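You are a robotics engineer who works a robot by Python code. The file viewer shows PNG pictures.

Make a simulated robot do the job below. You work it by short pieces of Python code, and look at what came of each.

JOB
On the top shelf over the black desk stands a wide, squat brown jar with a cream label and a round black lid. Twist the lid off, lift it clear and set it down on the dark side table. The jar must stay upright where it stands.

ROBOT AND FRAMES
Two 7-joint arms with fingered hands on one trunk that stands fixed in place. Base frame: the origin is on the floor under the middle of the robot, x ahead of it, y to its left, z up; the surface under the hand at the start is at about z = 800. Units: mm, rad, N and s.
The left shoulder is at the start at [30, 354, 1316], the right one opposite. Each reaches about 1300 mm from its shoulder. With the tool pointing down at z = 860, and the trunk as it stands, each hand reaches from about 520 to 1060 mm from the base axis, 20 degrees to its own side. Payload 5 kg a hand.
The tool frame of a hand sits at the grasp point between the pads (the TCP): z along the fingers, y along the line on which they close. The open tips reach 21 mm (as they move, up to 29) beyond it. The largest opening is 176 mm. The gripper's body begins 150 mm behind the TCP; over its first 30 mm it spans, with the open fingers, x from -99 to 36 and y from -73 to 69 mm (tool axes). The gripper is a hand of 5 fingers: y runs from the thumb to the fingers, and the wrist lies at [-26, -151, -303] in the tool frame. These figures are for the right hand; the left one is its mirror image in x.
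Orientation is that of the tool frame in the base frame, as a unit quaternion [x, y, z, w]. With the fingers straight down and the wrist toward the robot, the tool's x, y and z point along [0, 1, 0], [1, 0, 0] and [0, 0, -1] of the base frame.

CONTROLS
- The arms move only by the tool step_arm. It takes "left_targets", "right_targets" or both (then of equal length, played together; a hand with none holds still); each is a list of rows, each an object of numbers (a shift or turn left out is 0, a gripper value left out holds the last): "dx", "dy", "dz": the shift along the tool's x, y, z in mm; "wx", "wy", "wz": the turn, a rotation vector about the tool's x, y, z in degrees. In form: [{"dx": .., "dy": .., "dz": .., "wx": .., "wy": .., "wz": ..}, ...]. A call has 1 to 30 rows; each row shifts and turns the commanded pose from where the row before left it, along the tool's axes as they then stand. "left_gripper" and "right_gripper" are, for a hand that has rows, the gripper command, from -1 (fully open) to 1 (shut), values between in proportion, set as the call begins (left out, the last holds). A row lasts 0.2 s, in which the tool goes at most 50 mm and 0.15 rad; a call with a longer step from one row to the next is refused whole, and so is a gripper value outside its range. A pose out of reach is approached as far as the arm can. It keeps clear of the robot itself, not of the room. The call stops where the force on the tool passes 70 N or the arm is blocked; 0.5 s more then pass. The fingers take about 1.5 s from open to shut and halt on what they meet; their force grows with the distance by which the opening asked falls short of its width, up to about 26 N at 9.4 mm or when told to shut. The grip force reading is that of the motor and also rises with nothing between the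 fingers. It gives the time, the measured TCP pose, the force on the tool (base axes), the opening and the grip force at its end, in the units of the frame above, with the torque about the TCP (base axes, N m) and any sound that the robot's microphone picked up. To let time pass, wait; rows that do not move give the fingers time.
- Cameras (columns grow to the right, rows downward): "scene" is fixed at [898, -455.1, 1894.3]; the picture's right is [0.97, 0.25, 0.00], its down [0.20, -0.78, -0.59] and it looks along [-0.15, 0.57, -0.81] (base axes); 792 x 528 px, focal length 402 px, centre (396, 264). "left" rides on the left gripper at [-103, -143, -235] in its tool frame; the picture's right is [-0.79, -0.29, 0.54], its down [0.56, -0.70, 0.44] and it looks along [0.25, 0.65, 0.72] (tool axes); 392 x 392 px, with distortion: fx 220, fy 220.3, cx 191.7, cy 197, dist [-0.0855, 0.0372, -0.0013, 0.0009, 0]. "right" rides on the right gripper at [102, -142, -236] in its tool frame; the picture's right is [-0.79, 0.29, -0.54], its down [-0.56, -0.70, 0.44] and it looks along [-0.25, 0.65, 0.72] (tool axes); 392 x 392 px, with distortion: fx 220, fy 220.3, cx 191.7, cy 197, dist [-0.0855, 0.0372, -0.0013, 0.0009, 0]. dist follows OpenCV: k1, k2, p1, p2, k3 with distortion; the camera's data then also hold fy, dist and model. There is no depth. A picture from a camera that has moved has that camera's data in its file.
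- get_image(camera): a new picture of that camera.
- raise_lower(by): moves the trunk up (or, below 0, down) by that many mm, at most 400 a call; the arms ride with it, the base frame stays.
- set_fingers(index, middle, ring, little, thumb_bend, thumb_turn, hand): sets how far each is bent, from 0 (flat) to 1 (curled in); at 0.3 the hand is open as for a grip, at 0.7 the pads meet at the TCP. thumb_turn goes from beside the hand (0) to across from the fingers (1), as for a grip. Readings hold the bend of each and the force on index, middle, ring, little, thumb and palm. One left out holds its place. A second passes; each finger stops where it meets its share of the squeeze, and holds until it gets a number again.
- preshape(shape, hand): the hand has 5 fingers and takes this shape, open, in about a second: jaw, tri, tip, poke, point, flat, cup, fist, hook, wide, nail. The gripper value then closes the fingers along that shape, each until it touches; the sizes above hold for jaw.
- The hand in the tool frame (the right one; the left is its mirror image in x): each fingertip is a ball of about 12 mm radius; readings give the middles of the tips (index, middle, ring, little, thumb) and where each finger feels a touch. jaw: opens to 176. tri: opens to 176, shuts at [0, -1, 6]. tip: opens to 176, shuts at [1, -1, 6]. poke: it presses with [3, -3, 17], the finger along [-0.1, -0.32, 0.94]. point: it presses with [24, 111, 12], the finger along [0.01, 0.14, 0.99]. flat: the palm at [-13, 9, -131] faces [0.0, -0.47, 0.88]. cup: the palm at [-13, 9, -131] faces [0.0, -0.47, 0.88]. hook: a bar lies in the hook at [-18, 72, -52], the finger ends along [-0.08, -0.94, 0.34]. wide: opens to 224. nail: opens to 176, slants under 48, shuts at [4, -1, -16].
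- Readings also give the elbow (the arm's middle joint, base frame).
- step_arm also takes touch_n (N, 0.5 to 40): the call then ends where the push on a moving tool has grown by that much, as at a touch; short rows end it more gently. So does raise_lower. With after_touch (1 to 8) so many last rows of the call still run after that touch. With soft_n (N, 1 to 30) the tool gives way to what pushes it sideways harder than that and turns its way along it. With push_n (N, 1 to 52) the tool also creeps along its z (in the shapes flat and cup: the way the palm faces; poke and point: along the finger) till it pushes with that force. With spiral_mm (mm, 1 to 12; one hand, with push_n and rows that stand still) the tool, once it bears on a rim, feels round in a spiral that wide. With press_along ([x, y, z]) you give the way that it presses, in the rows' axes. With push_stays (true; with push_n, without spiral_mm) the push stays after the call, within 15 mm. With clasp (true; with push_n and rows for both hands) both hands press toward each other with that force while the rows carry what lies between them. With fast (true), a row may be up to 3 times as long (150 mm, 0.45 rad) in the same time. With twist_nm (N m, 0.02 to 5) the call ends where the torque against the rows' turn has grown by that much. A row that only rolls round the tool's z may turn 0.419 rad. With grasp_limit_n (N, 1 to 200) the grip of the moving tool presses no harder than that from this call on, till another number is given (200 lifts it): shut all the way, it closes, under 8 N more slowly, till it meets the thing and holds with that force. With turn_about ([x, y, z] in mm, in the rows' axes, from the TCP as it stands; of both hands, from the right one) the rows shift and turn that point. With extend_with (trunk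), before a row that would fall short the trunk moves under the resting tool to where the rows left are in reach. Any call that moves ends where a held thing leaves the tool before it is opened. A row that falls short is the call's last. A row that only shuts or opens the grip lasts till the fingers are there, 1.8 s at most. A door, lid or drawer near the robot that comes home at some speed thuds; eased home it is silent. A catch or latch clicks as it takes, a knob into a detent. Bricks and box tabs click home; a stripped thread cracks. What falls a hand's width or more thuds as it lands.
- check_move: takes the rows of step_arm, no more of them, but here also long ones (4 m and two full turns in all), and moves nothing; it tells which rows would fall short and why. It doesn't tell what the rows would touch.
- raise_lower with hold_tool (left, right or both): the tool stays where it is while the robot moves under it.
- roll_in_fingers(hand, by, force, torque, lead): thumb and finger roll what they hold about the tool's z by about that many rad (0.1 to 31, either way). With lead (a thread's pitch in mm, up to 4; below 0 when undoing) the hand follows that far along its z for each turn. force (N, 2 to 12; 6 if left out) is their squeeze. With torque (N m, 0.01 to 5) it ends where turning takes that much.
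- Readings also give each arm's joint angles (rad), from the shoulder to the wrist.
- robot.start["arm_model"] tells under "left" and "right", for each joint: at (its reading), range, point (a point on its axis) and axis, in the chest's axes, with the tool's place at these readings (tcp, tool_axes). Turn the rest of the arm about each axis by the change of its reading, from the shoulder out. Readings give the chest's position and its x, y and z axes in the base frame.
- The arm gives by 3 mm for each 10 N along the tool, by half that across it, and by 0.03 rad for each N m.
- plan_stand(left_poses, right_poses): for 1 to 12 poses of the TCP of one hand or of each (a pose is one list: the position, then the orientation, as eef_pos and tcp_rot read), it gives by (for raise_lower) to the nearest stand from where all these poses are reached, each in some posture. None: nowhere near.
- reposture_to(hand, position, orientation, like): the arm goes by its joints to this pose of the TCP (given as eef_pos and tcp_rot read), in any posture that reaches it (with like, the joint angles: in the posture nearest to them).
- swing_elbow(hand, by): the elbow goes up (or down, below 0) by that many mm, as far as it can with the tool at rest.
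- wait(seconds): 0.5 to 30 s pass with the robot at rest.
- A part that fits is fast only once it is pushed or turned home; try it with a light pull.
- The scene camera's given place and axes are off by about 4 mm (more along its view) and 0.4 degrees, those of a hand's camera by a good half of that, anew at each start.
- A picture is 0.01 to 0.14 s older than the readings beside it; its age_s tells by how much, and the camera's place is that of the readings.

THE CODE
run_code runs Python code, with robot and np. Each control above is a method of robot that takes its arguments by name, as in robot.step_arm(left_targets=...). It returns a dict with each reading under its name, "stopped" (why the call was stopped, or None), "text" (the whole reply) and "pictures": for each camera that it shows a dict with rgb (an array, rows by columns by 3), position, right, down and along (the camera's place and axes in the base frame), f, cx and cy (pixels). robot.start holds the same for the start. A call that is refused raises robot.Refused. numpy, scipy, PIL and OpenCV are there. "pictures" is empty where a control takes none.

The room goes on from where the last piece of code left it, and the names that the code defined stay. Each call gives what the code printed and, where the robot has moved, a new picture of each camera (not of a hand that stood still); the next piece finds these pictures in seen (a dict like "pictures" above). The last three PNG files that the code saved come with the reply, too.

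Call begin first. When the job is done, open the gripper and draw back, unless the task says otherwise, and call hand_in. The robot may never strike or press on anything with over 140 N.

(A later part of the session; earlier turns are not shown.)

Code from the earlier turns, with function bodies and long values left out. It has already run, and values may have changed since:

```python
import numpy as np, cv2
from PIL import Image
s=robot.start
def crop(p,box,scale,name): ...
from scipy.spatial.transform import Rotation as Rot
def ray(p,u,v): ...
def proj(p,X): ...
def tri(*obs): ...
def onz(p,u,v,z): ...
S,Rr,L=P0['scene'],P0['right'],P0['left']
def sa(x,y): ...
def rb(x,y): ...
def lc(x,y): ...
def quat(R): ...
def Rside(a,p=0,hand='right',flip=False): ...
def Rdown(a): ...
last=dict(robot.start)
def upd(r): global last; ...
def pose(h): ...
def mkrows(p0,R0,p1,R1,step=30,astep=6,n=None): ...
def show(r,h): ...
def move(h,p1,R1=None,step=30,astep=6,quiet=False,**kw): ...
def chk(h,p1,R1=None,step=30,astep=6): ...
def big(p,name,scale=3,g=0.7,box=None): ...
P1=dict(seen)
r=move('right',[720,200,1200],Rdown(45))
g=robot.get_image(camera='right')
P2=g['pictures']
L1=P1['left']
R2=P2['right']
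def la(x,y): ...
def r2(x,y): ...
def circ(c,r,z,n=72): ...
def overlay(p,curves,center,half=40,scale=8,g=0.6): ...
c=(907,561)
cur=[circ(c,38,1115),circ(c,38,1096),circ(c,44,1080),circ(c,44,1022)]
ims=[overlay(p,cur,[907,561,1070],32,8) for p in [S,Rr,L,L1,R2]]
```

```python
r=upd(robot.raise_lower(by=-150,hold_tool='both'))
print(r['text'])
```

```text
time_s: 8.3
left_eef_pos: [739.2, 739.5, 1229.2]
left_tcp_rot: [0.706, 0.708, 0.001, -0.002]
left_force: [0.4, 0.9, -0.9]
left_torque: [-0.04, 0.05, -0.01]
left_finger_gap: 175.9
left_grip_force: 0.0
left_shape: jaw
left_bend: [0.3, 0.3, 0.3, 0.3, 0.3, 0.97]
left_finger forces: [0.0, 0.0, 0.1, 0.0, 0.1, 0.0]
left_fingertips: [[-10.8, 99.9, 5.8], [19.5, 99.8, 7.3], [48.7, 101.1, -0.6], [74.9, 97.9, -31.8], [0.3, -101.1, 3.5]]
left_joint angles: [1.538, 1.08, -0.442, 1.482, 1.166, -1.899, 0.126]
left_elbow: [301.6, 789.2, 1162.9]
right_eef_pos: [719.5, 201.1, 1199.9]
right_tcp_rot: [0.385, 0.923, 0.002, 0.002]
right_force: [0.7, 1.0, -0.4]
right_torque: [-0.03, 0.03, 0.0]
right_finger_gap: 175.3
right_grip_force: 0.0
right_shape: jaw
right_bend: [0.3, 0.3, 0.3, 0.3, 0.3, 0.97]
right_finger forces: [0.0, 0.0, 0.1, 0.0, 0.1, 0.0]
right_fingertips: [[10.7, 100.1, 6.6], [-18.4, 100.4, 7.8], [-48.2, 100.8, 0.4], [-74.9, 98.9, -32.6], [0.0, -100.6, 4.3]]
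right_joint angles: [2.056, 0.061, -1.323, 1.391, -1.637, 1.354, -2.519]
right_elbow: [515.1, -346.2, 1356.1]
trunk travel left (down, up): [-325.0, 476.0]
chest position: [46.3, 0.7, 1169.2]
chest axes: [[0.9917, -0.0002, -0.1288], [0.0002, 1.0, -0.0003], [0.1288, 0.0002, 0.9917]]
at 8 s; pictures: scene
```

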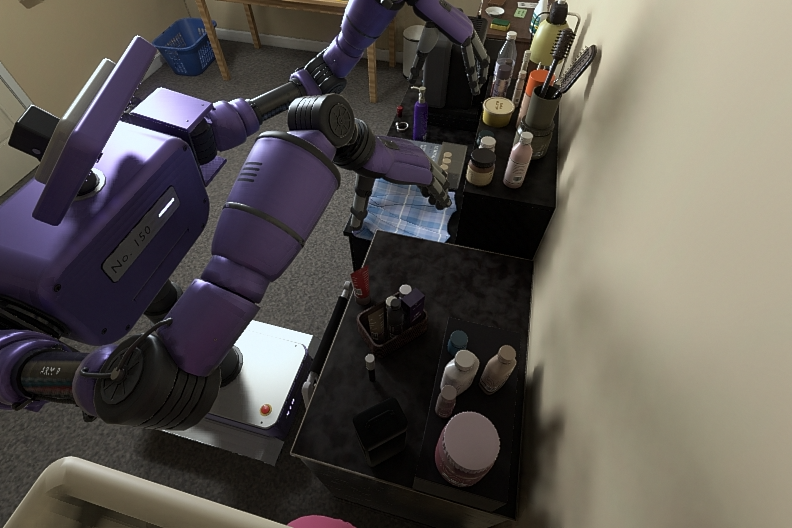

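```python
from scipy.optimize import least_squares
AM=robot.start['arm_model']
def chest(): return np.array(last['chest position'],float),np.array(last['chest axes'],float).T
def fk(h,q,ch=None):
    m=AM[h];cp,cR=ch if ch is not None else chest()
    R=np.eye(3);t=np.zeros(3);pts=[]
    for i in range(7):
        p=np.array(m['point'][i]);a=np.array(m['axis'][i]);a=a/np.linalg.norm(a)
        pts.append(cp+cR@(R@p+t))
        Ri=Rot.from_rotvec(a*(q[i]-m['at'][i])).as_matrix()
        t=R@(p-Ri@p)+t;R=R@Ri
    return cp+cR@(R@np.array(m['tcp'])+t),cR@R@np.array(m['tool_axes']).T,np.array(pts)
for h in ['left','right']:
    p,R,pts=fk(h,last[h+'_joint angles']);print(p,pose(h)[0],np.degrees(Rot.from_matrix(R.T@pose(h)[1]).as_rotvec()),pts[3],last[h+'_elbow'])
def ik(h,p,R,q0,ch=None,margin=0.03,w=0.3,extra=None):
    lo=np.array(AM[h]['range'])[:,0]+margin;hi=np.array(AM[h]['range'])[:,1]-margin
    q0=np.clip(np.array(q0,float),lo+1e-4,hi-1e-4)
    def f(q):
        P,RR,pts=fk(h,q,ch)
        e=[P-p,300*Rot.from_matrix(R.T@RR).as_rotvec(),w*(q-q0)]
        if extra: e.append(np.atleast_1d(extra(q,pts)))
        return np.concatenate(e)
    s=least_squares(f,q0,bounds=(lo,hi))
    P,RR,pts=fk(h,s.x,ch)
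    return s.x,np.linalg.norm(P-p),np.degrees(np.linalg.norm(Rot.from_matrix(R.T@RR).as_rotvec())),pts
def mkch(x,z,pitch): return np.array([x,0,z]),Rot.from_rotvec([0,pitch,0]).as_matrix()
J=np.array([903,559,1060.])
for ch in [mkch(46,1169,.129),mkch(65,1020,.21),mkch(80,920,.27)]:
    print(ch[0])
    for a in [55,65,75,85]:
        q,e,ea,pts=ik('right',J,Rside(a,5),[1.6,-.3,-1.3,.5,-1.,0,0],ch)
        print(a,q,round(e,1),round(ea,1),pts[3].round(),pts[5].round())
```

```text
[ 720.258  738.692 1241.018] [ 739.2  739.5 1229.2] [ 0.814  0.015 -0.205] [ 298.899  787.389 1165.027] [301.6, 789.2, 1162.9]
[ 700.725  202.003 1212.577] [ 719.5  201.1 1199.9] [0.646 0.651 0.09 ] [ 510.505 -348.608 1358.485] [515.1, -346.2, 1356.1]
[  46    0 1169]
55 [ 1.772 -0.371 -1.82   1.04  -2.832  0.909  0.05 ] 62.8 10.7 [ 498. -140. 1199.] [ 620.  298. 1116.]
65 [ 1.77  -0.371 -1.835  0.981 -2.832  0.742  0.025] 43.0 8.4 [ 499. -140. 1197.] [ 646.  290. 1115.]
75 [ 1.721 -0.371 -1.782  0.876 -2.832  0.527 -0.1  ] 23.1 7.7 [ 499. -140. 1177.] [ 685.  279. 1114.]
85 [ 1.433 -0.371 -1.307  0.748 -2.832  0.262 -0.776] 13.9 3.5 [ 487. -140. 1065.] [ 736.  249. 1078.]
[  65    0 1020]
55 [ 1.944 -0.371 -1.675  1.061 -2.832  0.973 -0.044] 51.2 7.6 [ 511. -139. 1096.] [ 618.  310. 1074.]
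65 [ 1.939 -0.371 -1.688  1.005 -2.832  0.81  -0.06 ] 29.6 3.8 [ 512. -139. 1093.] [ 644.  303. 1072.]
75 [ 1.925 -0.371 -1.696  0.924 -2.832  0.603 -0.089] 10.3 1.5 [ 513. -139. 1086.] [ 680.  292. 1069.]
85 [ 1.803 -0.362 -1.525  0.823 -2.816  0.369 -0.371] 0.0 0.0 [ 520. -143. 1038.] [ 726.  270. 1060.]
[ 80   0 920]
55 [ 2.073 -0.371 -1.571  1.058 -2.803  1.    -0.131] 49.9 7.2 [ 519. -139. 1030.] [ 617.  312. 1054.]
65 [ 2.065 -0.371 -1.571  1.002 -2.781  0.841 -0.171] 28.1 3.3 [ 520. -139. 1026.] [ 643.  306. 1056.]
75 [ 2.055 -0.371 -1.571  0.921 -2.724  0.639 -0.248] 8.6 0.7 [ 521. -139. 1022.] [ 679.  294. 1059.]
85 [ 2.075 -0.361 -1.635  0.828 -2.551  0.37  -0.365] 0.0 0.0 [ 522. -144. 1029.] [ 726.  270. 1060.]
at 8 s; pictures: none, as the robot has not moved
```

```python
def tips(h):
    p,R=pose(h);return p+np.array(last[h+'_fingertips'])@R.T
Sx=seen['scene']
def tipsfk(h):
    p,R,_=fk(h,last[h+'_joint angles']);return p+np.array(last[h+'_fingertips'])@R.T
im=np.asarray(Sx['rgb']).astype(float)/255
box=(280,0,520,260);sc=4
im=np.array(Image.fromarray((im**0.6*255).astype(np.uint8)).crop(box).resize((240*sc,260*sc),Image.LANCZOS))
for h in ['left','right']:
    for X,col in [(tips(h),(0,255,0)),(tipsfk(h),(255,0,0))]:
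        for a in (proj(Sx,X)-box[:2]+.5)*sc: cv2.circle(im,(int(a[0]),int(a[1])),3,col,-1)
    pts=fk(h,last[h+'_joint angles'])[2]
    for a in (proj(Sx,pts)-box[:2]+.5)*sc: cv2.circle(im,(int(a[0]),int(a[1])),3,(255,255,0),-1)
Image.fromarray(im).save('a.png')
for h in ['left','right']:
    ch=(np.array(s['chest position']),np.array(s['chest axes']).T) if isinstance(s,dict) else None
    st=robot.start
    ch=(np.array(st['chest position']),np.array(st['chest axes']).T)
    print(fk(h,st[h+'_joint angles'],ch)[0],st[h+'_eef_pos'])
```

```text
[ 540.784  572.943 1297.595] [559.0, 572.5, 1289.4]
[ 632.266  118.832 1376.214] [652.2, 119.7, 1365.2]
at 8 s; pictures: a.png
```

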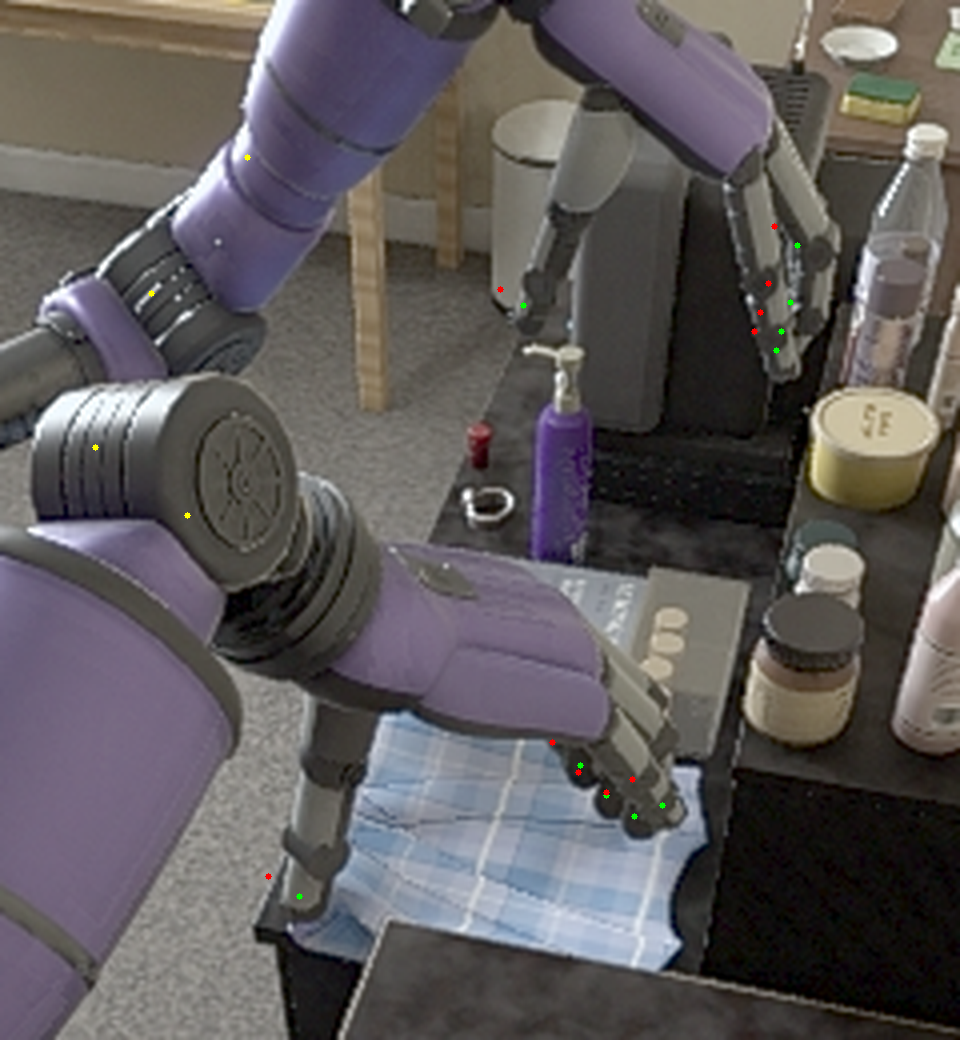

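```python
OFF=np.array([19,0,-11.])
_fk=fk
def fk(h,q,ch=None):
    p,R,pts=_fk(h,q,ch);return p+OFF,R,pts
J=np.array([902,558,1058.])
def holdpose(a,p=0,yo=40,zo=5,Jc=None):
    R=Rside(a,p,flip=True);return (J if Jc is None else Jc)-R@np.array([0,yo,zo]),R
rng=np.random.default_rng(0)
def iks(h,p,R,ch,n=25):
    lo=np.array(AM[h]['range'])[:,0];hi=np.array(AM[h]['range'])[:,1];out=[]
    for i in range(n):
        q,e,ea,pts=ik(h,p,R,rng.uniform(lo,hi),ch,w=0.05)
        if e<2 and ea<.5: out.append((q,pts))
    return out
ch=mkch(65,1020,.21)
for a in [20,30,40,45]:
    p,R=holdpose(a)
    print('hold',a,p.round(),robot.plan_stand(right_poses=[list(p)+quat(R)])['text'])
    for q,pts in iks('right',p,R,ch,6): print('   ',q,pts[3].round(),pts[5].round())
for a in [50,75,100]:
    print('left',a)
    for q,pts in iks('left',np.array([902,558,1120.]),Rdown(a),ch,10): print('   ',q,pts[3].round(),pts[5].round())
```

```text
hold 20 [ 911.  519. 1058.] by: -200.0
    [ 1.985 -0.311 -1.702  1.053  0.099 -0.352  0.192] [ 520. -167. 1116.] [ 659.  274. 1095.]
    [ 1.587 -0.371 -1.125  1.053  0.378 -0.464 -0.853] [ 515. -142.  954.] [ 659.  273. 1095.]
    [ 1.587 -0.371 -1.126  1.053 -2.764  0.464  2.289] [ 515. -142.  954.] [ 659.  274. 1095.]
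hold 30 [ 918.  521. 1058.] by: -200.0
    [ 1.528 -0.371 -0.973  0.987  0.986 -0.406 -1.591] [ 512. -145.  933.] [ 712.  239. 1095.]
hold 40 [ 924.  524. 1058.] by: -200.0
    [ 1.574 -0.371 -0.937  0.832  1.687 -0.476 -2.27 ] [ 516. -146.  954.] [ 770.  214. 1095.]
    [ 1.574 -0.371 -0.937  0.832  1.687 -0.476 -2.27 ] [ 516. -146.  954.] [ 770.  214. 1095.]
hold 45 [ 927.  526. 1058.] by: None
    [ 1.864 -0.311 -1.557  0.704 -0.064  0.417  0.149] [ 528. -166. 1065.] [ 800.  206. 1095.]
    [ 1.944 -0.318 -1.752  0.704  0.338  0.429 -0.053] [ 523. -164. 1095.] [ 800.  206. 1095.]
left 50
    [ 2.154  0.716 -1.312  1.257 -2.134  1.977 -1.991] [ 433.  655. 1180.] [ 766.  459. 1434.]
    [-0.988  2.426  1.83   1.257  1.007 -1.977  1.15 ] [ 433.  655. 1180.] [ 766.  459. 1434.]
    [-0.458  2.525  0.855  1.257 -1.495  1.53  -1.879] [ 342.  620. 1341.] [ 766.  459. 1434.]
    [-0.443  2.536  0.824  1.257  1.668 -1.513  1.261] [ 340.  616. 1347.] [ 766.  459. 1434.]
    [ 2.154  0.716 -1.312  1.257  1.007 -1.977  1.15 ] [ 433.  655. 1180.] [ 766.  459. 1434.]
    [ 2.154  0.716 -1.312  1.257  1.007 -1.977  1.15 ] [ 433.  655. 1180.] [ 766.  459. 1434.]
left 75
    [ 2.397  0.579 -1.83   1.08   1.301 -1.977  1.554] [ 425.  597. 1270.] [ 819.  419. 1434.]
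    [ 2.397  0.579 -1.83   1.08   1.301 -1.977  1.554] [ 425.  597. 1270.] [ 819.  419. 1434.]
    [ 1.807 -0.159  0.453  1.08  -1.301 -1.977  0.448] [ 560.  291. 1073.] [ 819.  419. 1434.]
    [ 1.807 -0.159  0.453  1.08   1.84   1.977 -2.694] [ 560.  291. 1073.] [ 819.  419. 1434.]
    [ 2.511  0.541 -2.074  1.08  -1.654  1.866 -1.566] [ 405.  583. 1308.] [ 819.  419. 1434.]
left 100
    [ 2.49   0.327 -2.345  0.769  1.729 -1.977  1.796] [ 444.  489. 1319.] [ 883.  405. 1434.]
    [ 2.537 -0.158  2.536  0.769 -0.115  1.607 -1.734] [ 443.  296. 1343.] [ 883.  405. 1434.]
    [ 2.49   0.328 -2.345  0.769 -1.413  1.977 -1.345] [ 444.  489. 1319.] [ 883.  405. 1434.]
    [ 2.49   0.327 -2.345  0.769  1.729 -1.977  1.796] [ 444.  489. 1319.] [ 883.  405. 1434.]
    [ 2.071 -0.275  1.099  0.769 -2.009 -1.859  0.959] [ 528.  250. 1182.] [ 883.  405. 1434.]
    [ 2.537  0.275 -2.536  0.769 -1.245  1.905 -1.364] [ 436.  469. 1336.] [ 883.  405. 1434.]
    [ 1.976 -0.208  0.78   0.769  1.412  1.977 -2.221] [ 544.  276. 1148.] [ 883.  405. 1434.]
    [ 1.976 -0.208  0.78   0.769 -1.729 -1.977  0.92 ] [ 544.  276. 1148.] [ 883.  405. 1434.]
at 8 s; pictures: scene
```

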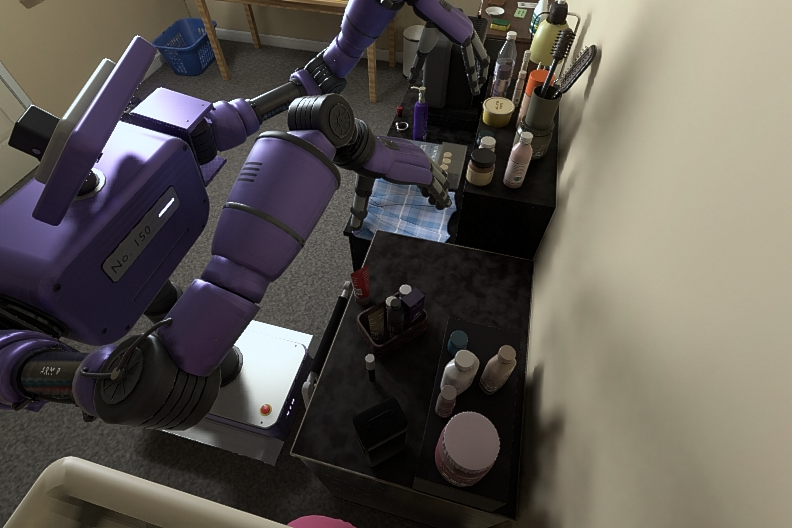

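```python
r=upd(robot.swing_elbow(hand='left',by=200));show(r,'left')
views=[]
def snap(cam):
    p=robot.get_image(camera=cam)['pictures'][cam];views.append((cam,p));return p
chk('left',[800,650,1170],Rdown(0))
chk('left',[810,620,1240],Rdown(70))
```

```text
stopped: None
  left eef_pos [739.0, 738.1, 1229.8]
  left tcp_rot [0.706, 0.708, 0.0, -0.002]
  left force [0.4, -1.5, 0.6]
  left torque [0.1, -0.09, 0.02]
  left finger_gap 175.9
  left grip_force 0.1
  left finger forces [0.0, 0.0, 0.0, 0.0, 0.0, 0.1]
  left joint angles [2.885, 1.196, -2.349, 1.475, 1.791, -1.326, 0.176]
  left elbow [150.1, 810.6, 1351.1]
  chest [45.1, 0.2, 1167.0] [[0.9916, -0.0002, -0.1297], [0.0002, 1.0, 0.0001], [0.1297, -0.0001, 0.9916]]
every row is in reach
left fingertips at the last pose, as now bent (base frame): [[898.0, 639.0, 1166.0], [898.0, 669.0, 1165.0], [899.0, 698.0, 1172.0], [896.0, 725.0, 1204.0], [697.0, 651.0, 1167.0]]
every row is in reach
left fingertips at the last pose, as now bent (base frame): [[853.0, 711.0, 1236.0], [825.0, 721.0, 1235.0], [798.0, 732.0, 1242.0], [771.0, 739.0, 1274.0], [773.0, 526.0, 1238.0]]
at 13 s; pictures: scene
```

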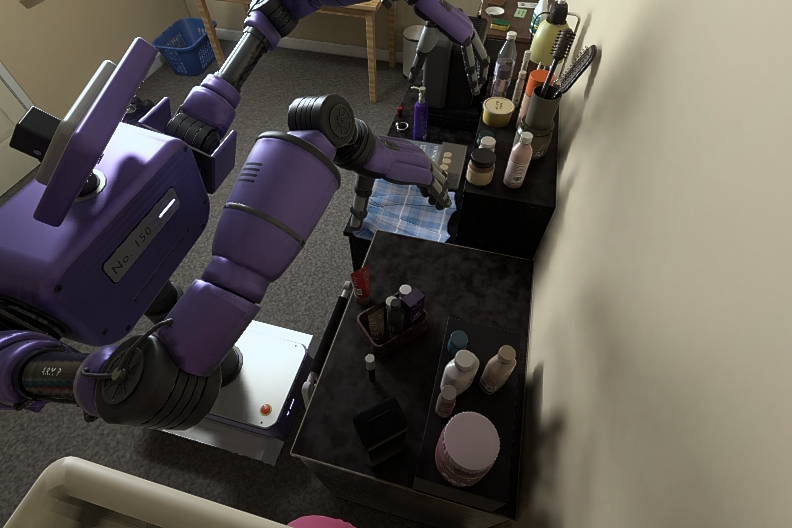

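```python
V=[]
for p,a in [([790,650,1175],0),([790,580,1180],40),([800,510,1190],80)]:
    r=move('left',p,Rdown(a));V.append(snap('left'))
    if r['stopped']:break
ims=[overlay(p,[circ((900,558),35,1124),circ((900,558),35,1106),circ((900,558),42,1085),circ((900,558),42,1030)],[900,558,1075],50,6) for p in V]
Image.fromarray(np.hstack(ims)).save('a.png')
Image.fromarray(np.hstack([p['rgb'] for p in V])).save('b.png')
```

```text
stopped: None
  left eef_pos [787.5, 651.1, 1175.3]
  left tcp_rot [0.709, 0.705, 0.0, 0.003]
  left force [0.5, -0.6, 0.3]
  left torque [0.0, -0.03, 0.01]
  left finger_gap 175.9
  left grip_force 0.1
  left finger forces [0.0, 0.0, 0.1, 0.1, 0.0, 0.0]
  left joint angles [2.583, 1.183, -2.077, 1.585, 1.663, -1.278, 0.363]
  left elbow [199.3, 803.5, 1324.2]
  chest [45.4, 0.5, 1167.2] [[0.9915, -0.0002, -0.1298], [0.0002, 1.0, -0.0001], [0.1298, 0.0001, 0.9915]]
stopped: None
  left eef_pos [789.9, 580.7, 1179.6]
  left tcp_rot [0.423, 0.906, 0.002, 0.001]
  left force [-0.7, -0.2, 0.0]
  left torque [0.08, -0.03, -0.01]
  left finger_gap 175.9
  left grip_force 0.1
  left finger forces [0.0, 0.1, 0.0, 0.1, 0.1, 0.0]
  left joint angles [2.567, 0.974, -2.087, 1.71, 1.417, -1.576, 1.293]
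  left elbow [259.3, 748.9, 1392.3]
  chest [45.8, 0.2, 1168.6] [[0.9916, -0.0001, -0.1293], [0.0001, 1.0, 0.0], [0.1293, -0.0001, 0.9916]]
stopped: None
  left eef_pos [802.0, 508.9, 1192.5]
  left tcp_rot [0.085, 0.996, -0.001, -0.004]
  left force [0.2, -0.1, 0.3]
  left torque [-0.02, 0.03, 0.0]
  left finger_gap 175.9
  left grip_force 0.0
  left finger forces [0.0, 0.0, 0.0, 0.1, 0.1, 0.0]
  left joint angles [2.492, 0.641, -2.114, 1.468, 1.585, -1.916, 1.948]
  left elbow [352.5, 628.8, 1452.2]
  chest [46.5, 0.5, 1164.3] [[0.9914, -0.0001, -0.1309], [0.0001, 1.0, -0.0001], [0.1309, 0.0001, 0.9914]]
at 19 s; pictures: scene, left, a.png, b.png
```

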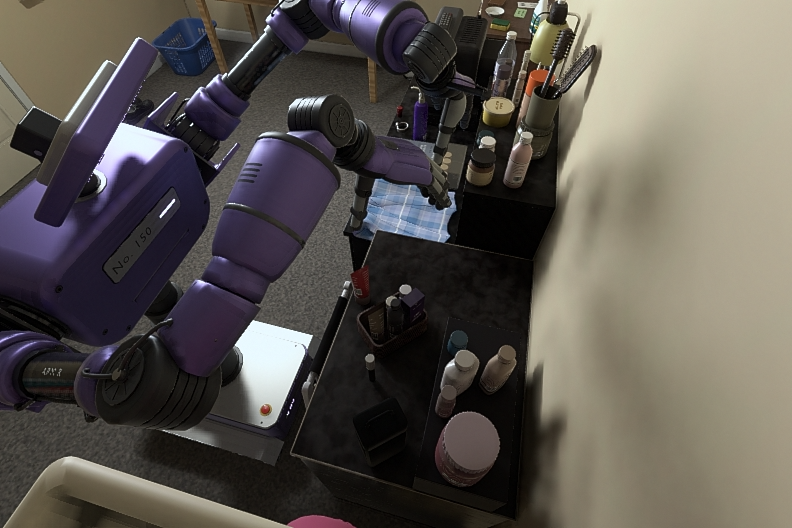

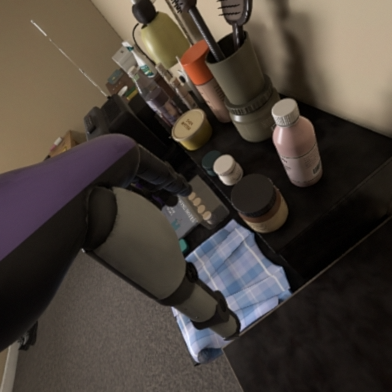

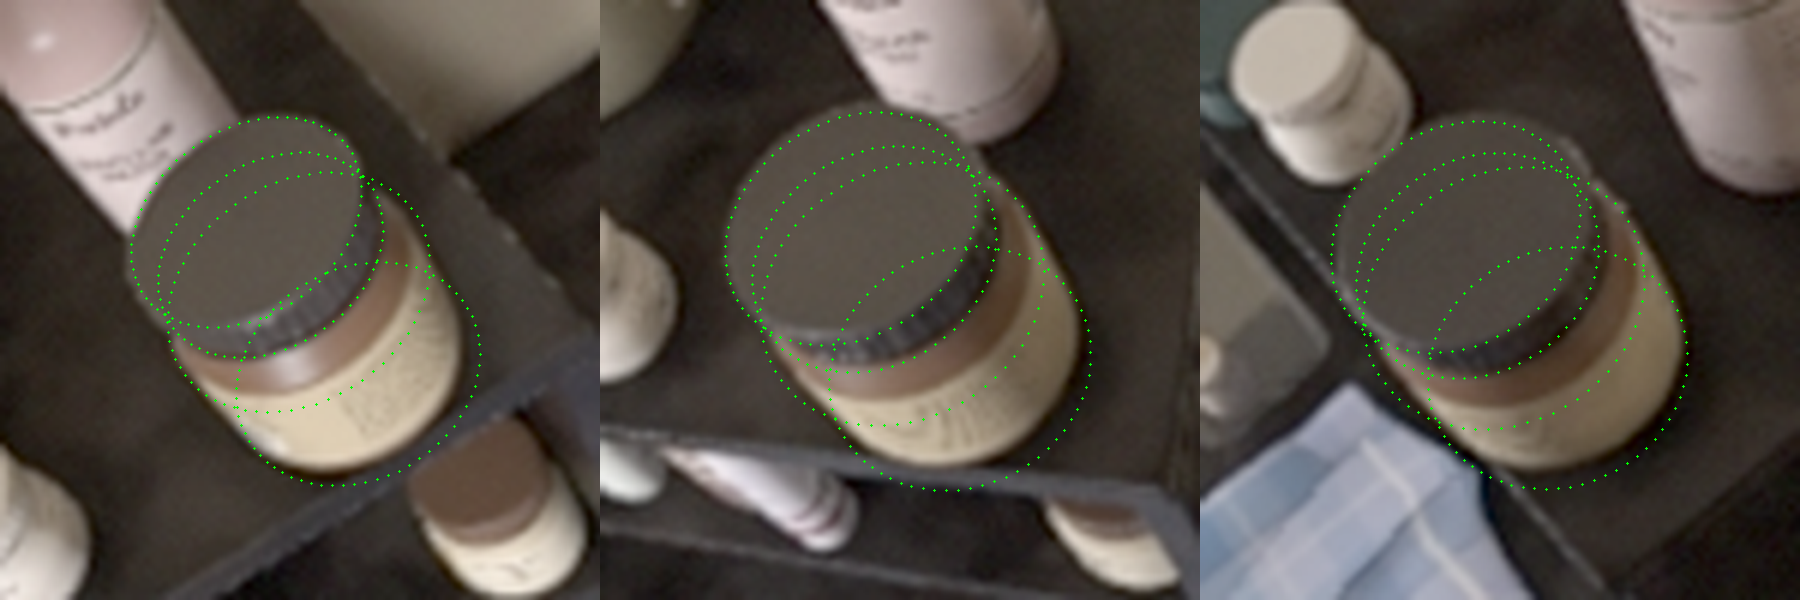

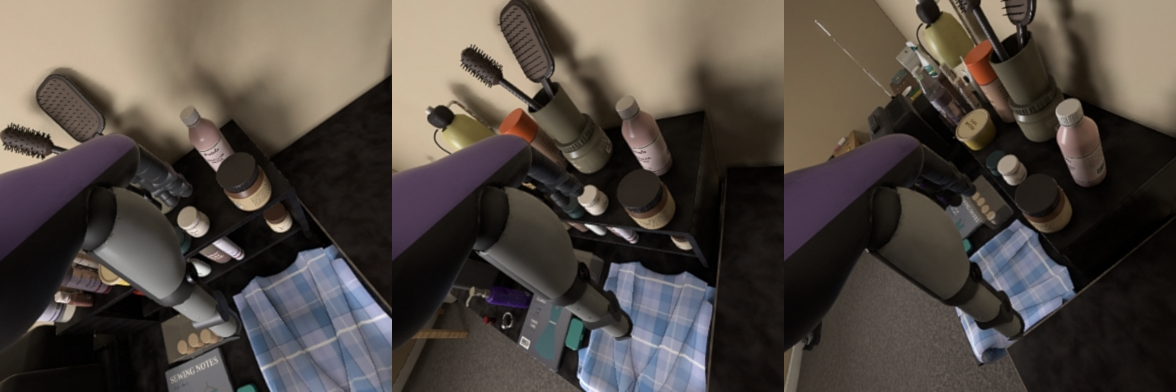

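```python
big(V[0],'a.png',5,0.55,(150,90,330,270))
big(V[1],'b.png',5,0.55,(170,80,350,260))
big(V[2],'c.png',5,0.55,(190,85,392,300))
```

```text
at 19 s; pictures: a.png, b.png, c.png
```

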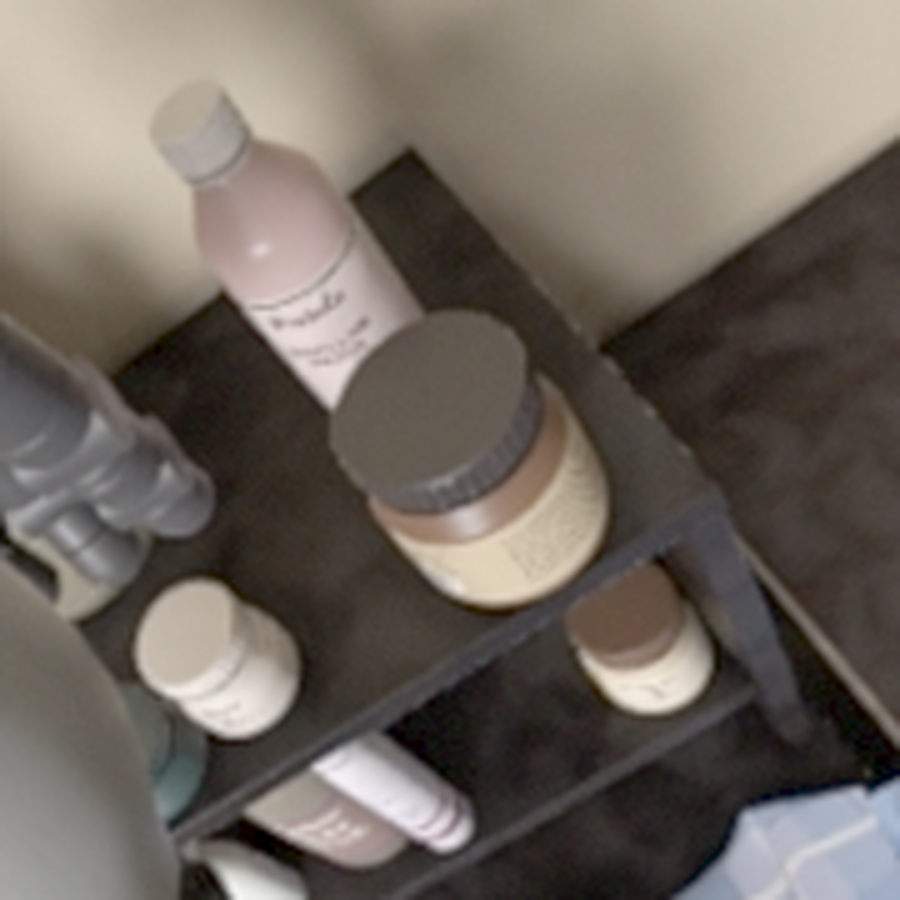

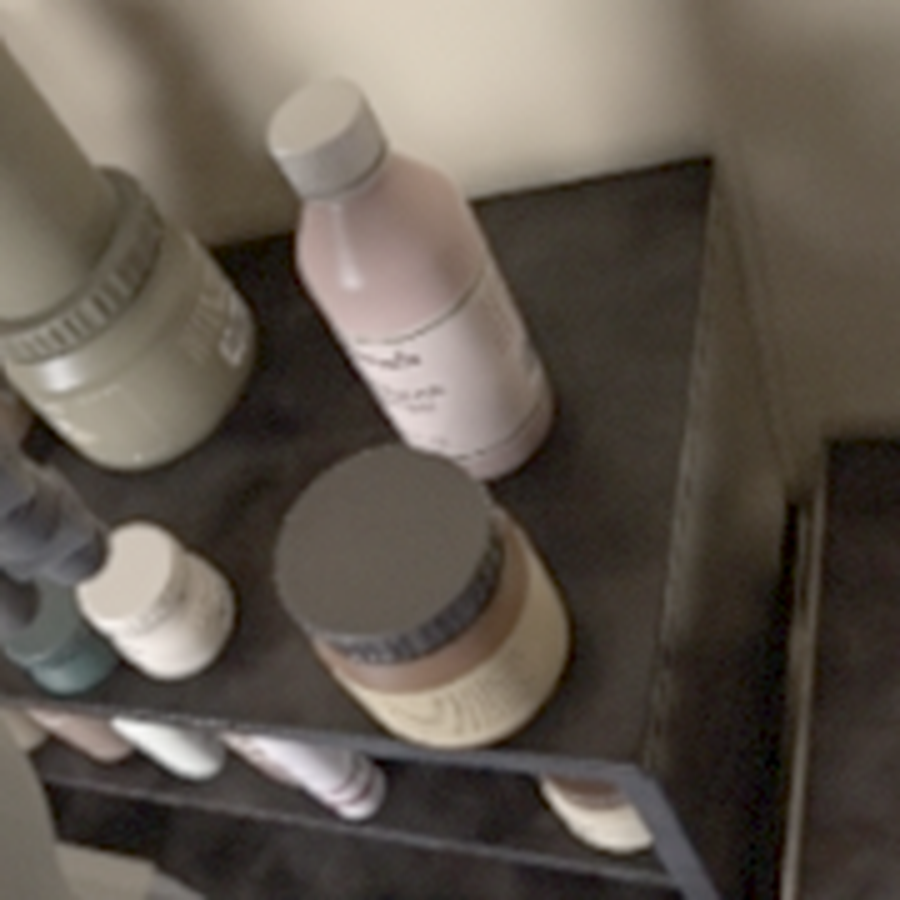

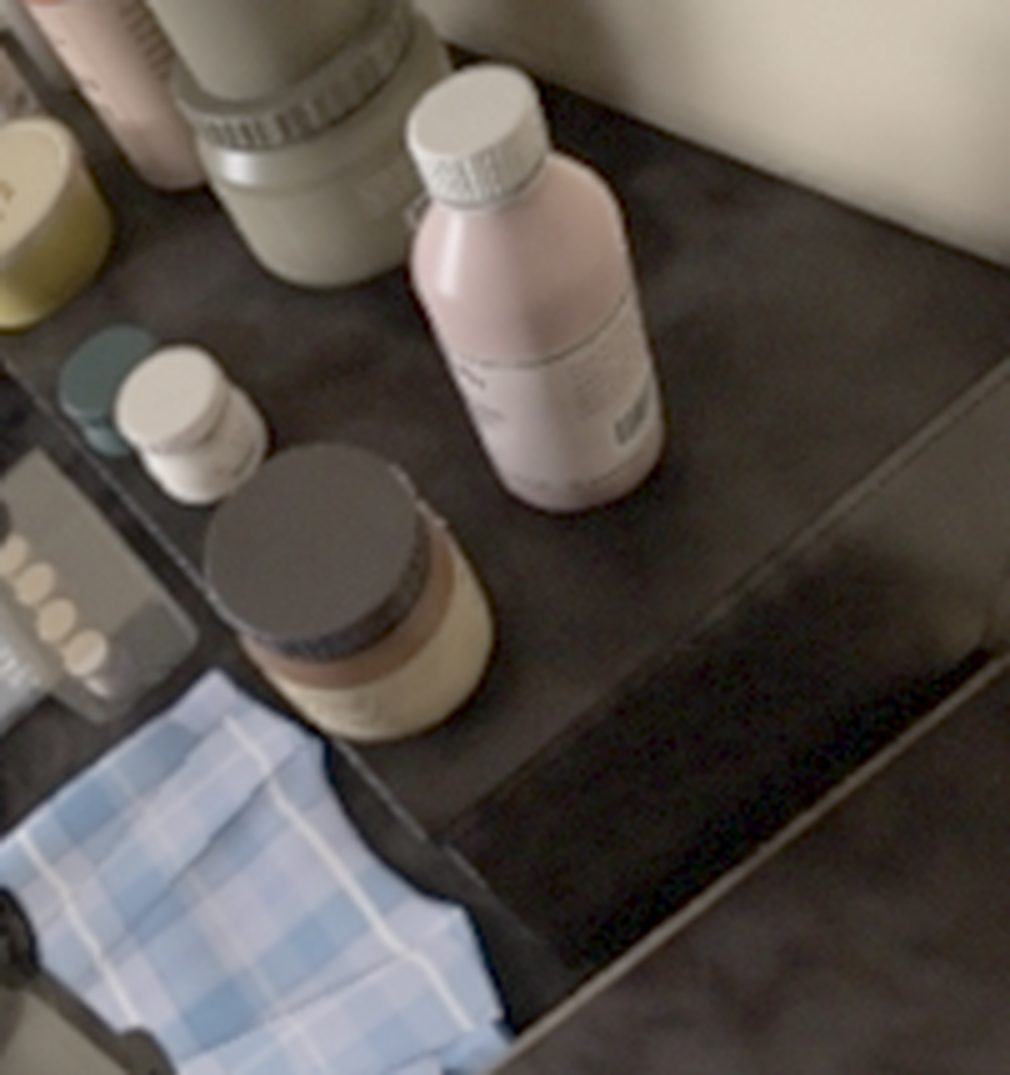

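```python
def v0(x,y):return (V[0],150+x/5-.5,90+y/5-.5)
def v1(x,y):return (V[1],170+x/5-.5,80+y/5-.5)
def v2(x,y):return (V[2],190+x/5-.5,85+y/5-.5)
camof={id(S):'scene',id(Rr):'right',id(R2):'right',id(L):'left',id(L1):'left',id(V[0]):'left',id(V[1]):'left',id(V[2]):'left'}
OBS={'lid':[sa(333,624),rb(89,371),lc(376,385),la(566,362),r2(535,308),v0(429,399),v1(384,541),v2(312,544)],
'pink':[sa(508,543),rb(210,185),lc(232,209),la(343,115),r2(673,253),v0(188,113),v1(315,116),v2(471,112)],
'white':[sa(352,565),la(324,584),r2(472,242),v0(187,632),v1(126,573),v2(168,395)],
'sb':[sa(622,830),rb(383,399),lc(414,220),la(483,172),r2(678,447),v0(412,148),v1(713,157)],
'sf':[sa(252,766),rb(143,562),lc(566,452),la(805,462),r2(470,437),v0(722,497),v1(642,770),v2(437,840)],
'tfl':[(S,377,231),(L,311,263),r2(103,615),(V[2],223.5,349)],
'tbl':[(S,533,261),rb(358,577),lc(572,370),v1(826,440)],
'bw':[(S,405,289),(Rr,116,248),r2(450,882)],
'tfr':[(S,291,454),(Rr,195,363)],
'teal2':[(S,458,338),(Rr,187,222),r2(752,987)]}
def corr(p,e):
    B=np.stack([p['right'],p['down'],p['along']],1)
    B2=B@Rot.from_rotvec(e[3:]).as_matrix()
    q=dict(p);q['position']=np.array(p['position'])+B@e[:3];q['right'],q['down'],q['along']=B2.T
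    return q
def BA():
    names=list(OBS);X0=np.array([tri(*OBS[n])[0] for n in names])
    def f(x):
        E=dict(zip(['scene','left','right'],x[:18].reshape(3,6)));X=x[18:].reshape(-1,3);res=[]
        for n,Xi in zip(names,X):
            for p,u,v in OBS[n]:
                res.append((proj(corr(p,E[camof[id(p)]]),Xi)[0]-[u,v])/0.6)
        res.append(E['scene']/[3,3,6,.005,.005,.005]);res.append(E['left']/[1.7,1.7,3,.003,.003,.003]);res.append(E['right']/[1.7,1.7,3,.003,.003,.003])
        return np.concatenate(res)
    so=least_squares(f,np.concatenate([np.zeros(18),X0.ravel()]),loss='soft_l1',x_scale='jac')
    E=dict(zip(['scene','left','right'],so.x[:18].reshape(3,6)));X=dict(zip(names,so.x[18:].reshape(-1,3)))
    cov=np.linalg.inv(so.jac.T@so.jac);sd=np.sqrt(np.diag(cov))[18:].reshape(-1,3)
    for n,s_ in zip(names,sd):
        print(n,X[n].round(1),s_.round(1),[round(float(np.linalg.norm(proj(corr(p,E[camof[id(p)]]),X[n])[0]-[u,v])),1) for p,u,v in OBS[n]])
    print(E);return E,X
E,X=BA()
c=X['lid'];zs=X['sf'][2]
cur=[circ(c,35.5,c[2]),circ(c,35.5,c[2]-17),circ(c,41,c[2]-40),circ(c,41,zs+9)]
ims=[overlay(corr(p,E[camof[id(p)]]),cur,c-[0,0,45],42,6) for p in [V[0],V[1],V[2],S,Rr,R2]]
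Image.fromarray(np.vstack([np.hstack(ims[:3]),np.hstack(ims[3:])])).save('a.png')
```

```text
lid [ 902.7  557.7 1120.9] [0.9 0.9 2.3] [0.1, 0.9, 0.3, 0.4, 0.8, 0.7, 0.4, 0.5]
pink [1009.3  569.9 1203.5] [1.2 1.  2.2] [0.4, 0.4, 1.1, 0.4, 0.2, 0.9, 0.3, 0.6]
white [ 908.9  689.4 1082. ] [1.2 1.5 2.8] [0.5, 1.3, 1.1, 0.1, 0.4, 0.3]
sb [1143.9  492.8 1026. ] [2.2 1.3 2.9] [0.3, 1.2, 0.4, 0.9, 0.6, 0.5, 0.3]
sf [ 865.5  492.7 1023.4] [1.2 0.9 2.8] [1.0, 1.7, 0.6, 0.3, 0.7, 1.0, 0.8, 0.9]
tfl [586.7 460.  797.5] [1.3 1.5 3.7] [0.3, 0.5, 0.1, 0.5]
tbl [1143.   462.2  796.9] [2.8 2.5 4.8] [0.3, 0.6, 0.5, 1.2]
bw [762.9 149.  940.3] [2.  1.5 4.3] [0.7, 0.9, 0.1]
tfr [ 586.6 -312.9  806.3] [2.5 3.5 6.2] [0.2, 0.2]
teal2 [ 930.5   -6.5 1023.2] [2.1 2.  3.2] [0.3, 0.8, 0.4]
{'scene': array([-2.304,  0.246, -4.014,  0.006, -0.002, -0.   ]), 'left': array([-0.917,  0.506, -0.123, -0.   ,  0.   ,  0.   ]), 'right': array([ 0.918,  1.77 ,  1.739, -0.001,  0.   , -0.002])}
at 19 s; pictures: a.png
```

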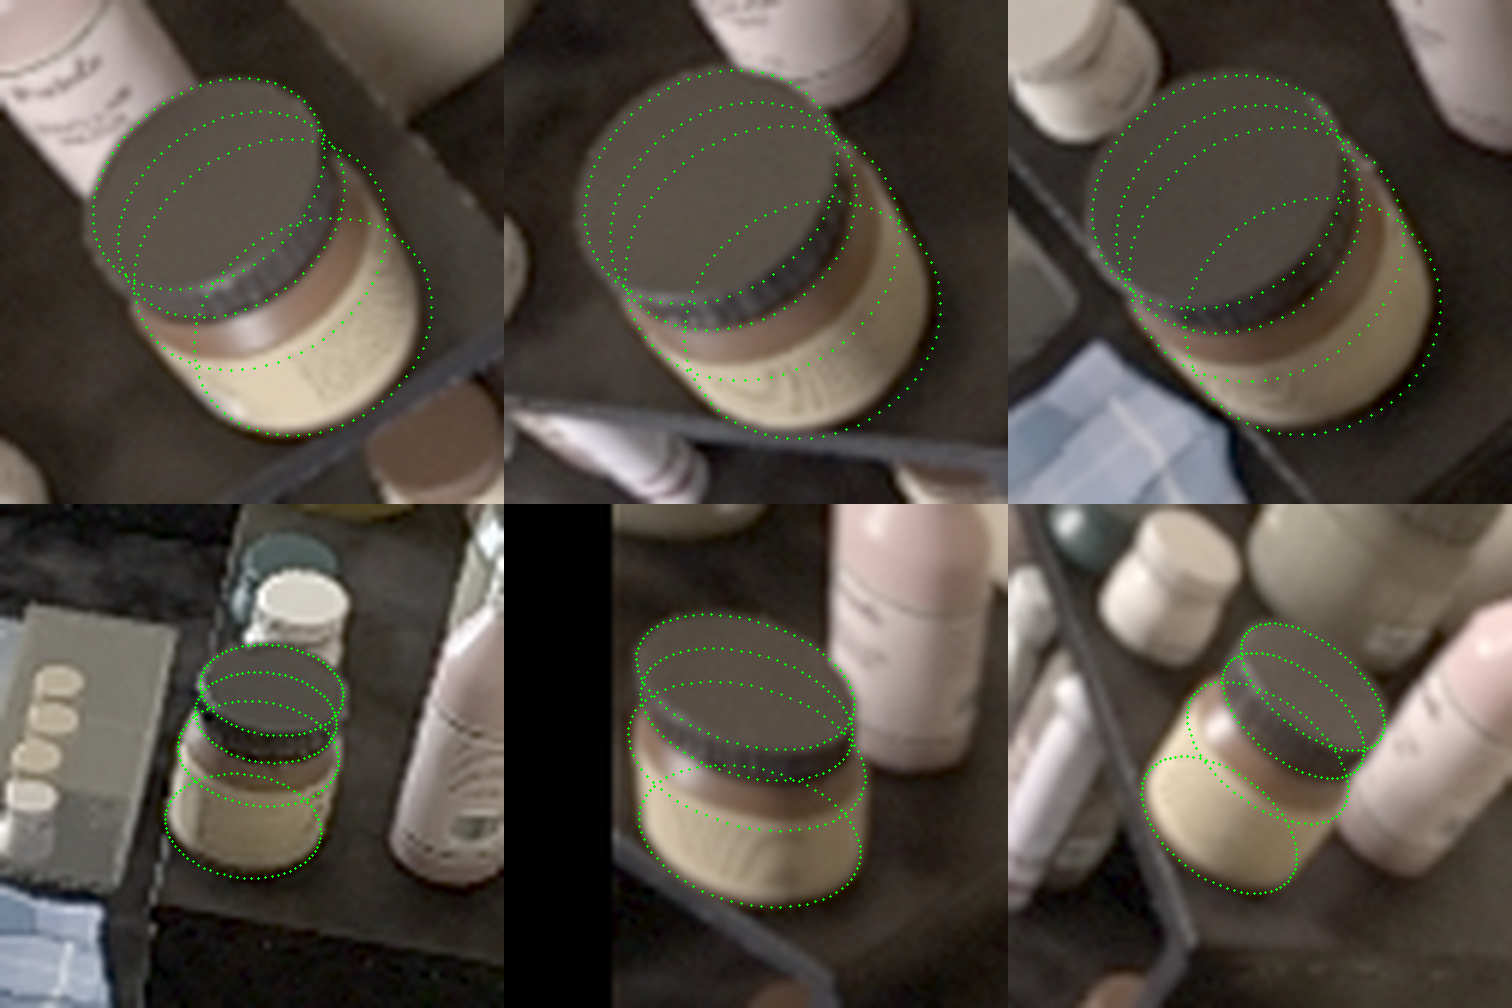

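```python
r=move('left',[740,700,1220],Rdown(40))
def fshow(r,h):
    print(r.get('stopped'),r[h+'_shape'],r[h+'_bend'],'gap',r[h+'_finger_gap'],'F',r[h+'_finger forces']);print('   ',r[h+'_fingertips'])
r=upd(robot.preshape(shape='tri',hand='left'));fshow(r,'left')
r=upd(robot.step_arm(left_targets=[{}],left_gripper=0.0));fshow(r,'left')
r=upd(robot.step_arm(left_targets=[{}],left_gripper=-1));fshow(r,'left')
FT={}
for b in [0,0.15,0.4,0.5,0.6]:
    r=upd(robot.set_fingers(hand='left',index=b,middle=b,ring=b,little=b,thumb_bend=b));fshow(r,'left');FT[b]=r['left_fingertips']
r=upd(robot.set_fingers(hand='left',index=.45,middle=.45,thumb_bend=.45));fshow(r,'left')
r=upd(robot.set_fingers(hand='left',ring=1,little=1));fshow(r,'left')
```

```text
stopped: None
  left eef_pos [741.7, 698.6, 1221.3]
  left tcp_rot [0.422, 0.906, 0.001, 0.0]
  left force [-0.6, -0.8, 0.3]
  left torque [0.07, -0.05, 0.04]
  left finger_gap 175.9
  left grip_force 0.1
  left finger forces [0.1, 0.1, 0.0, 0.1, 0.1, 0.0]
  left joint angles [2.634, 1.147, -2.035, 1.662, 1.37, -1.651, 1.061]
  left elbow [201.0, 794.9, 1349.4]
  chest [45.8, 0.5, 1167.1] [[0.9916, -0.0001, -0.1296], [0.0001, 1.0, 0.0001], [0.1296, -0.0001, 0.9916]]
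None tri [0.31, 0.3, 0.94, 0.93, 0.31, 0.97] gap 174.1 F [0.0, 0.0, 0.0, 0.0, 0.0, 0.0]
    [[-15.4, 99.6, 6.4], [14.8, 99.6, 7.7], [44.2, -12.7, -93.2], [64.2, -15.6, -100.3], [0.3, -101.1, 3.5]]
None tri [0.5, 0.5, 0.95, 0.96, 0.51, 1.0] gap 87.3 F [0.1, 0.0, 0.1, 0.0, 0.0, 0.1]
    [[-15.5, 55.8, 6.3], [14.8, 56.0, 7.2], [44.1, -12.4, -95.6], [62.6, -13.8, -108.6], [-1.1, -57.9, 5.2]]
None tri [0.3, 0.3, 0.95, 0.96, 0.33, 0.97] gap 168.1 F [0.0, 0.0, 0.1, 0.0, 0.0, 0.0]
    [[-16.3, 99.9, 5.7], [15.0, 99.5, 7.0], [44.1, -12.4, -95.6], [62.6, -13.8, -108.6], [-0.3, -100.8, 3.7]]
None fingers [0.22, 0.15, 0.87, 0.88, 0.01, 0.97] gap 243.1 F [0.0, 0.0, 0.0, 0.1, 0.0, 0.1]
    [[-15.9, 122.5, -4.2], [18.9, 146.8, -8.0], [47.0, -8.4, -72.4], [67.3, -12.4, -87.4], [3.4, -136.2, -12.4]]
None fingers [0.16, 0.15, 0.78, 0.8, 0.25, 0.97] gap 243.9 F [0.1, 0.0, 0.1, 0.0, 0.0, 0.0]
    [[-14.9, 137.1, -13.1], [18.9, 146.1, -4.7], [45.5, 8.0, -44.6], [68.1, 2.6, -64.4], [2.2, -121.0, -4.7]]
None fingers [0.34, 0.31, 0.68, 0.76, 0.36, 0.97] gap 172.2 F [0.1, 0.0, 0.0, 0.0, 0.1, 0.1]
    [[-10.5, 93.5, 4.7], [19.9, 96.5, 12.2], [46.7, 36.2, -24.0], [66.3, 9.6, -50.2], [-3.2, -93.8, 5.1]]
None fingers [0.5, 0.48, 0.61, 0.71, 0.52, 0.98] gap 100.2 F [0.0, 0.1, 0.1, 0.1, 0.1, 0.0]
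    [[-10.0, 55.7, 7.1], [20.3, 59.9, 9.1], [46.6, 39.6, -11.1], [67.9, 23.8, -38.1], [-7.2, -58.9, 5.1]]
None fingers [0.6, 0.6, 0.62, 0.69, 0.6, 0.98] gap 56.6 F [0.0, 0.0, 0.1, 0.0, 0.0, 0.0]
    [[-10.8, 34.2, 7.6], [18.6, 34.7, 6.8], [47.5, 32.9, -2.0], [70.7, 25.2, -28.0], [-10.5, -37.0, 5.5]]
None fingers [0.45, 0.45, 0.6, 0.61, 0.47, 0.98] gap 121.3 F [0.1, 0.0, 0.1, 0.0, 0.0, 0.0]
    [[-11.2, 67.7, 7.1], [19.0, 67.5, 7.2], [48.0, 34.9, -0.1], [74.0, 37.6, -22.1], [-5.9, -69.9, 4.4]]
None fingers [0.45, 0.45, 0.76, 0.75, 0.49, 0.98] gap 121.4 F [0.1, 0.0, 0.0, 0.1, 0.0, 0.0]
    [[-11.2, 67.7, 7.1], [19.2, 68.5, 6.2], [44.8, -7.3, -19.5], [66.0, 1.0, -32.4], [-6.2, -69.3, 6.0]]
at 39 s; pictures: scene, left
```

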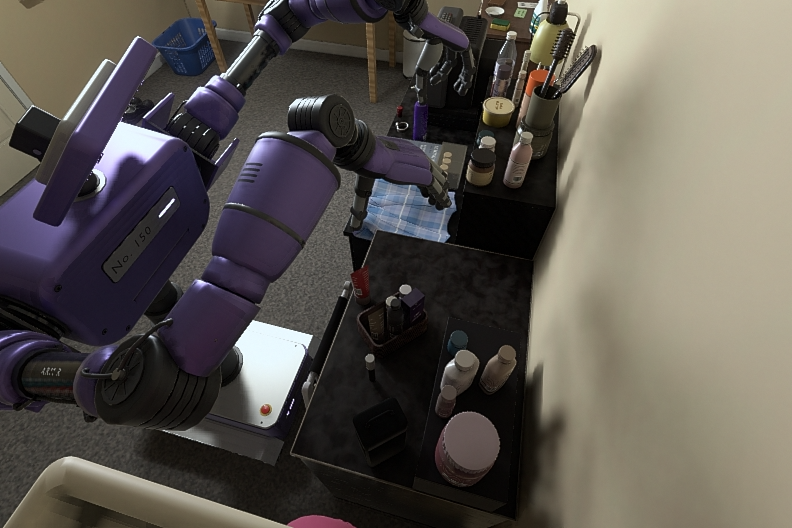

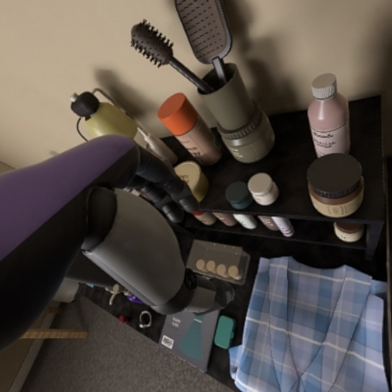

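```python
r=upd(robot.preshape(shape='tri',hand='left'))
r=upd(robot.wait(seconds=1.5));fshow(r,'left')
qr=np.array(last['right_joint angles'])
for tp,a in [([780,250,1250],35),([760,200,1280],35),([800,330,1230],35),([800,330,1230],25)]:
    for like in ([1.9,-0.1,-1.6,1.2,0,0.3,0],[1.9,-0.1,-1.6,1.2,-1.5,0.3,1.5]):
        q,e,ea,pts=ik('right',np.array(tp,float),Rside(a,0,flip=True),like,w=1)
        print(tp,a,q,round(e,1),pts[3].round(),pts[5].round())
        path=np.array([fk('right',qr+(q-qr)*t)[0] for t in np.linspace(0,1,9)]);print('    ',path.round().tolist())
```

```text
None tri [0.3, 0.3, 0.95, 0.96, 0.32, 0.97] gap 169.3 F [0.0, 0.1, 0.1, 0.1, 0.0, 0.0]
    [[-14.6, 99.2, 5.6], [14.7, 99.7, 7.2], [42.7, -11.2, -97.3], [63.6, -15.5, -108.0], [0.0, -102.1, 4.5]]
[780, 250, 1250] 35 [ 1.948  0.371 -1.625  1.832  0.133 -0.196  0.115] 0.0 [ 509. -500. 1289.] [ 600.  -47. 1287.]
     [[719.0, 203.0, 1200.0], [646.0, 265.0, 1201.0], [587.0, 310.0, 1234.0], [557.0, 338.0, 1284.0], [565.0, 348.0, 1335.0], [607.0, 343.0, 1366.0], [669.0, 324.0, 1364.0], [732.0, 292.0, 1323.0], [780.0, 250.0, 1250.0]]
[780, 250, 1250] 35 [ 1.505  0.283 -1.11   1.832 -2.159  0.493  2.034] 0.0 [ 530. -461. 1095.] [ 600.  -47. 1287.]
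     [[719.0, 203.0, 1200.0], [718.0, 257.0, 1206.0], [728.0, 298.0, 1230.0], [747.0, 317.0, 1262.0], [771.0, 315.0, 1288.0], [793.0, 298.0, 1300.0], [806.0, 275.0, 1293.0], [802.0, 258.0, 1273.0], [780.0, 250.0, 1250.0]]
[760, 200, 1280] 35 [ 2.025  0.474 -1.644  1.924  0.174 -0.179  0.14 ] 0.0 [ 482. -549. 1318.] [ 580.  -97. 1317.]
     [[719.0, 203.0, 1200.0], [646.0, 257.0, 1206.0], [586.0, 296.0, 1241.0], [554.0, 318.0, 1294.0], [558.0, 322.0, 1347.0], [596.0, 311.0, 1381.0], [655.0, 286.0, 1383.0], [715.0, 248.0, 1347.0], [760.0, 200.0, 1280.0]]
[760, 200, 1280] 35 [ 1.561  0.389 -1.106  1.924 -2.101  0.498  2.078] 0.0 [ 519. -513. 1124.] [ 580.  -97. 1317.]
     [[719.0, 203.0, 1200.0], [717.0, 250.0, 1211.0], [726.0, 284.0, 1240.0], [743.0, 297.0, 1277.0], [765.0, 288.0, 1308.0], [785.0, 263.0, 1323.0], [794.0, 235.0, 1319.0], [787.0, 212.0, 1301.0], [760.0, 200.0, 1280.0]]
[800, 330, 1230] 35 [ 1.897  0.209 -1.614  1.673  0.108 -0.202  0.099] 0.0 [ 532. -421. 1269.] [ 620.   33. 1267.]
     [[719.0, 203.0, 1200.0], [646.0, 275.0, 1198.0], [588.0, 331.0, 1229.0], [561.0, 369.0, 1278.0], [572.0, 389.0, 1328.0], [617.0, 393.0, 1356.0], [682.0, 384.0, 1351.0], [749.0, 362.0, 1306.0], [800.0, 330.0, 1230.0]]
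[800, 330, 1230] 35 [ 1.481  0.124 -1.125  1.673 -2.216  0.476  1.993] 0.0 [ 539. -382. 1081.] [ 620.   33. 1267.]
     [[719.0, 203.0, 1200.0], [719.0, 266.0, 1202.0], [731.0, 317.0, 1223.0], [751.0, 348.0, 1252.0], [777.0, 357.0, 1276.0], [801.0, 350.0, 1285.0], [817.0, 337.0, 1276.0], [818.0, 329.0, 1254.0], [800.0, 330.0, 1230.0]]
[800, 330, 1230] 25 [ 1.922  0.156 -1.62   1.733  0.135 -0.485  0.106] 0.0 [ 532. -395. 1282.] [ 570.   65. 1267.]
     [[719.0, 203.0, 1200.0], [638.0, 288.0, 1204.0], [571.0, 352.0, 1243.0], [539.0, 393.0, 1303.0], [551.0, 413.0, 1360.0], [603.0, 415.0, 1391.0], [677.0, 401.0, 1379.0], [749.0, 372.0, 1323.0], [800.0, 330.0, 1230.0]]
[800, 330, 1230] 25 [ 1.362  0.008 -1.016  1.733 -2.601  0.722  2.179] 0.0 [ 526. -326. 1026.] [ 570.   66. 1267.]
     [[719.0, 203.0, 1200.0], [720.0, 269.0, 1196.0], [732.0, 323.0, 1212.0], [752.0, 357.0, 1238.0], [776.0, 368.0, 1263.0], [798.0, 359.0, 1275.0], [813.0, 344.0, 1269.0], [814.0, 332.0, 1251.0], [800.0, 330.0, 1230.0]]
at 43 s; pictures: scene, left
```

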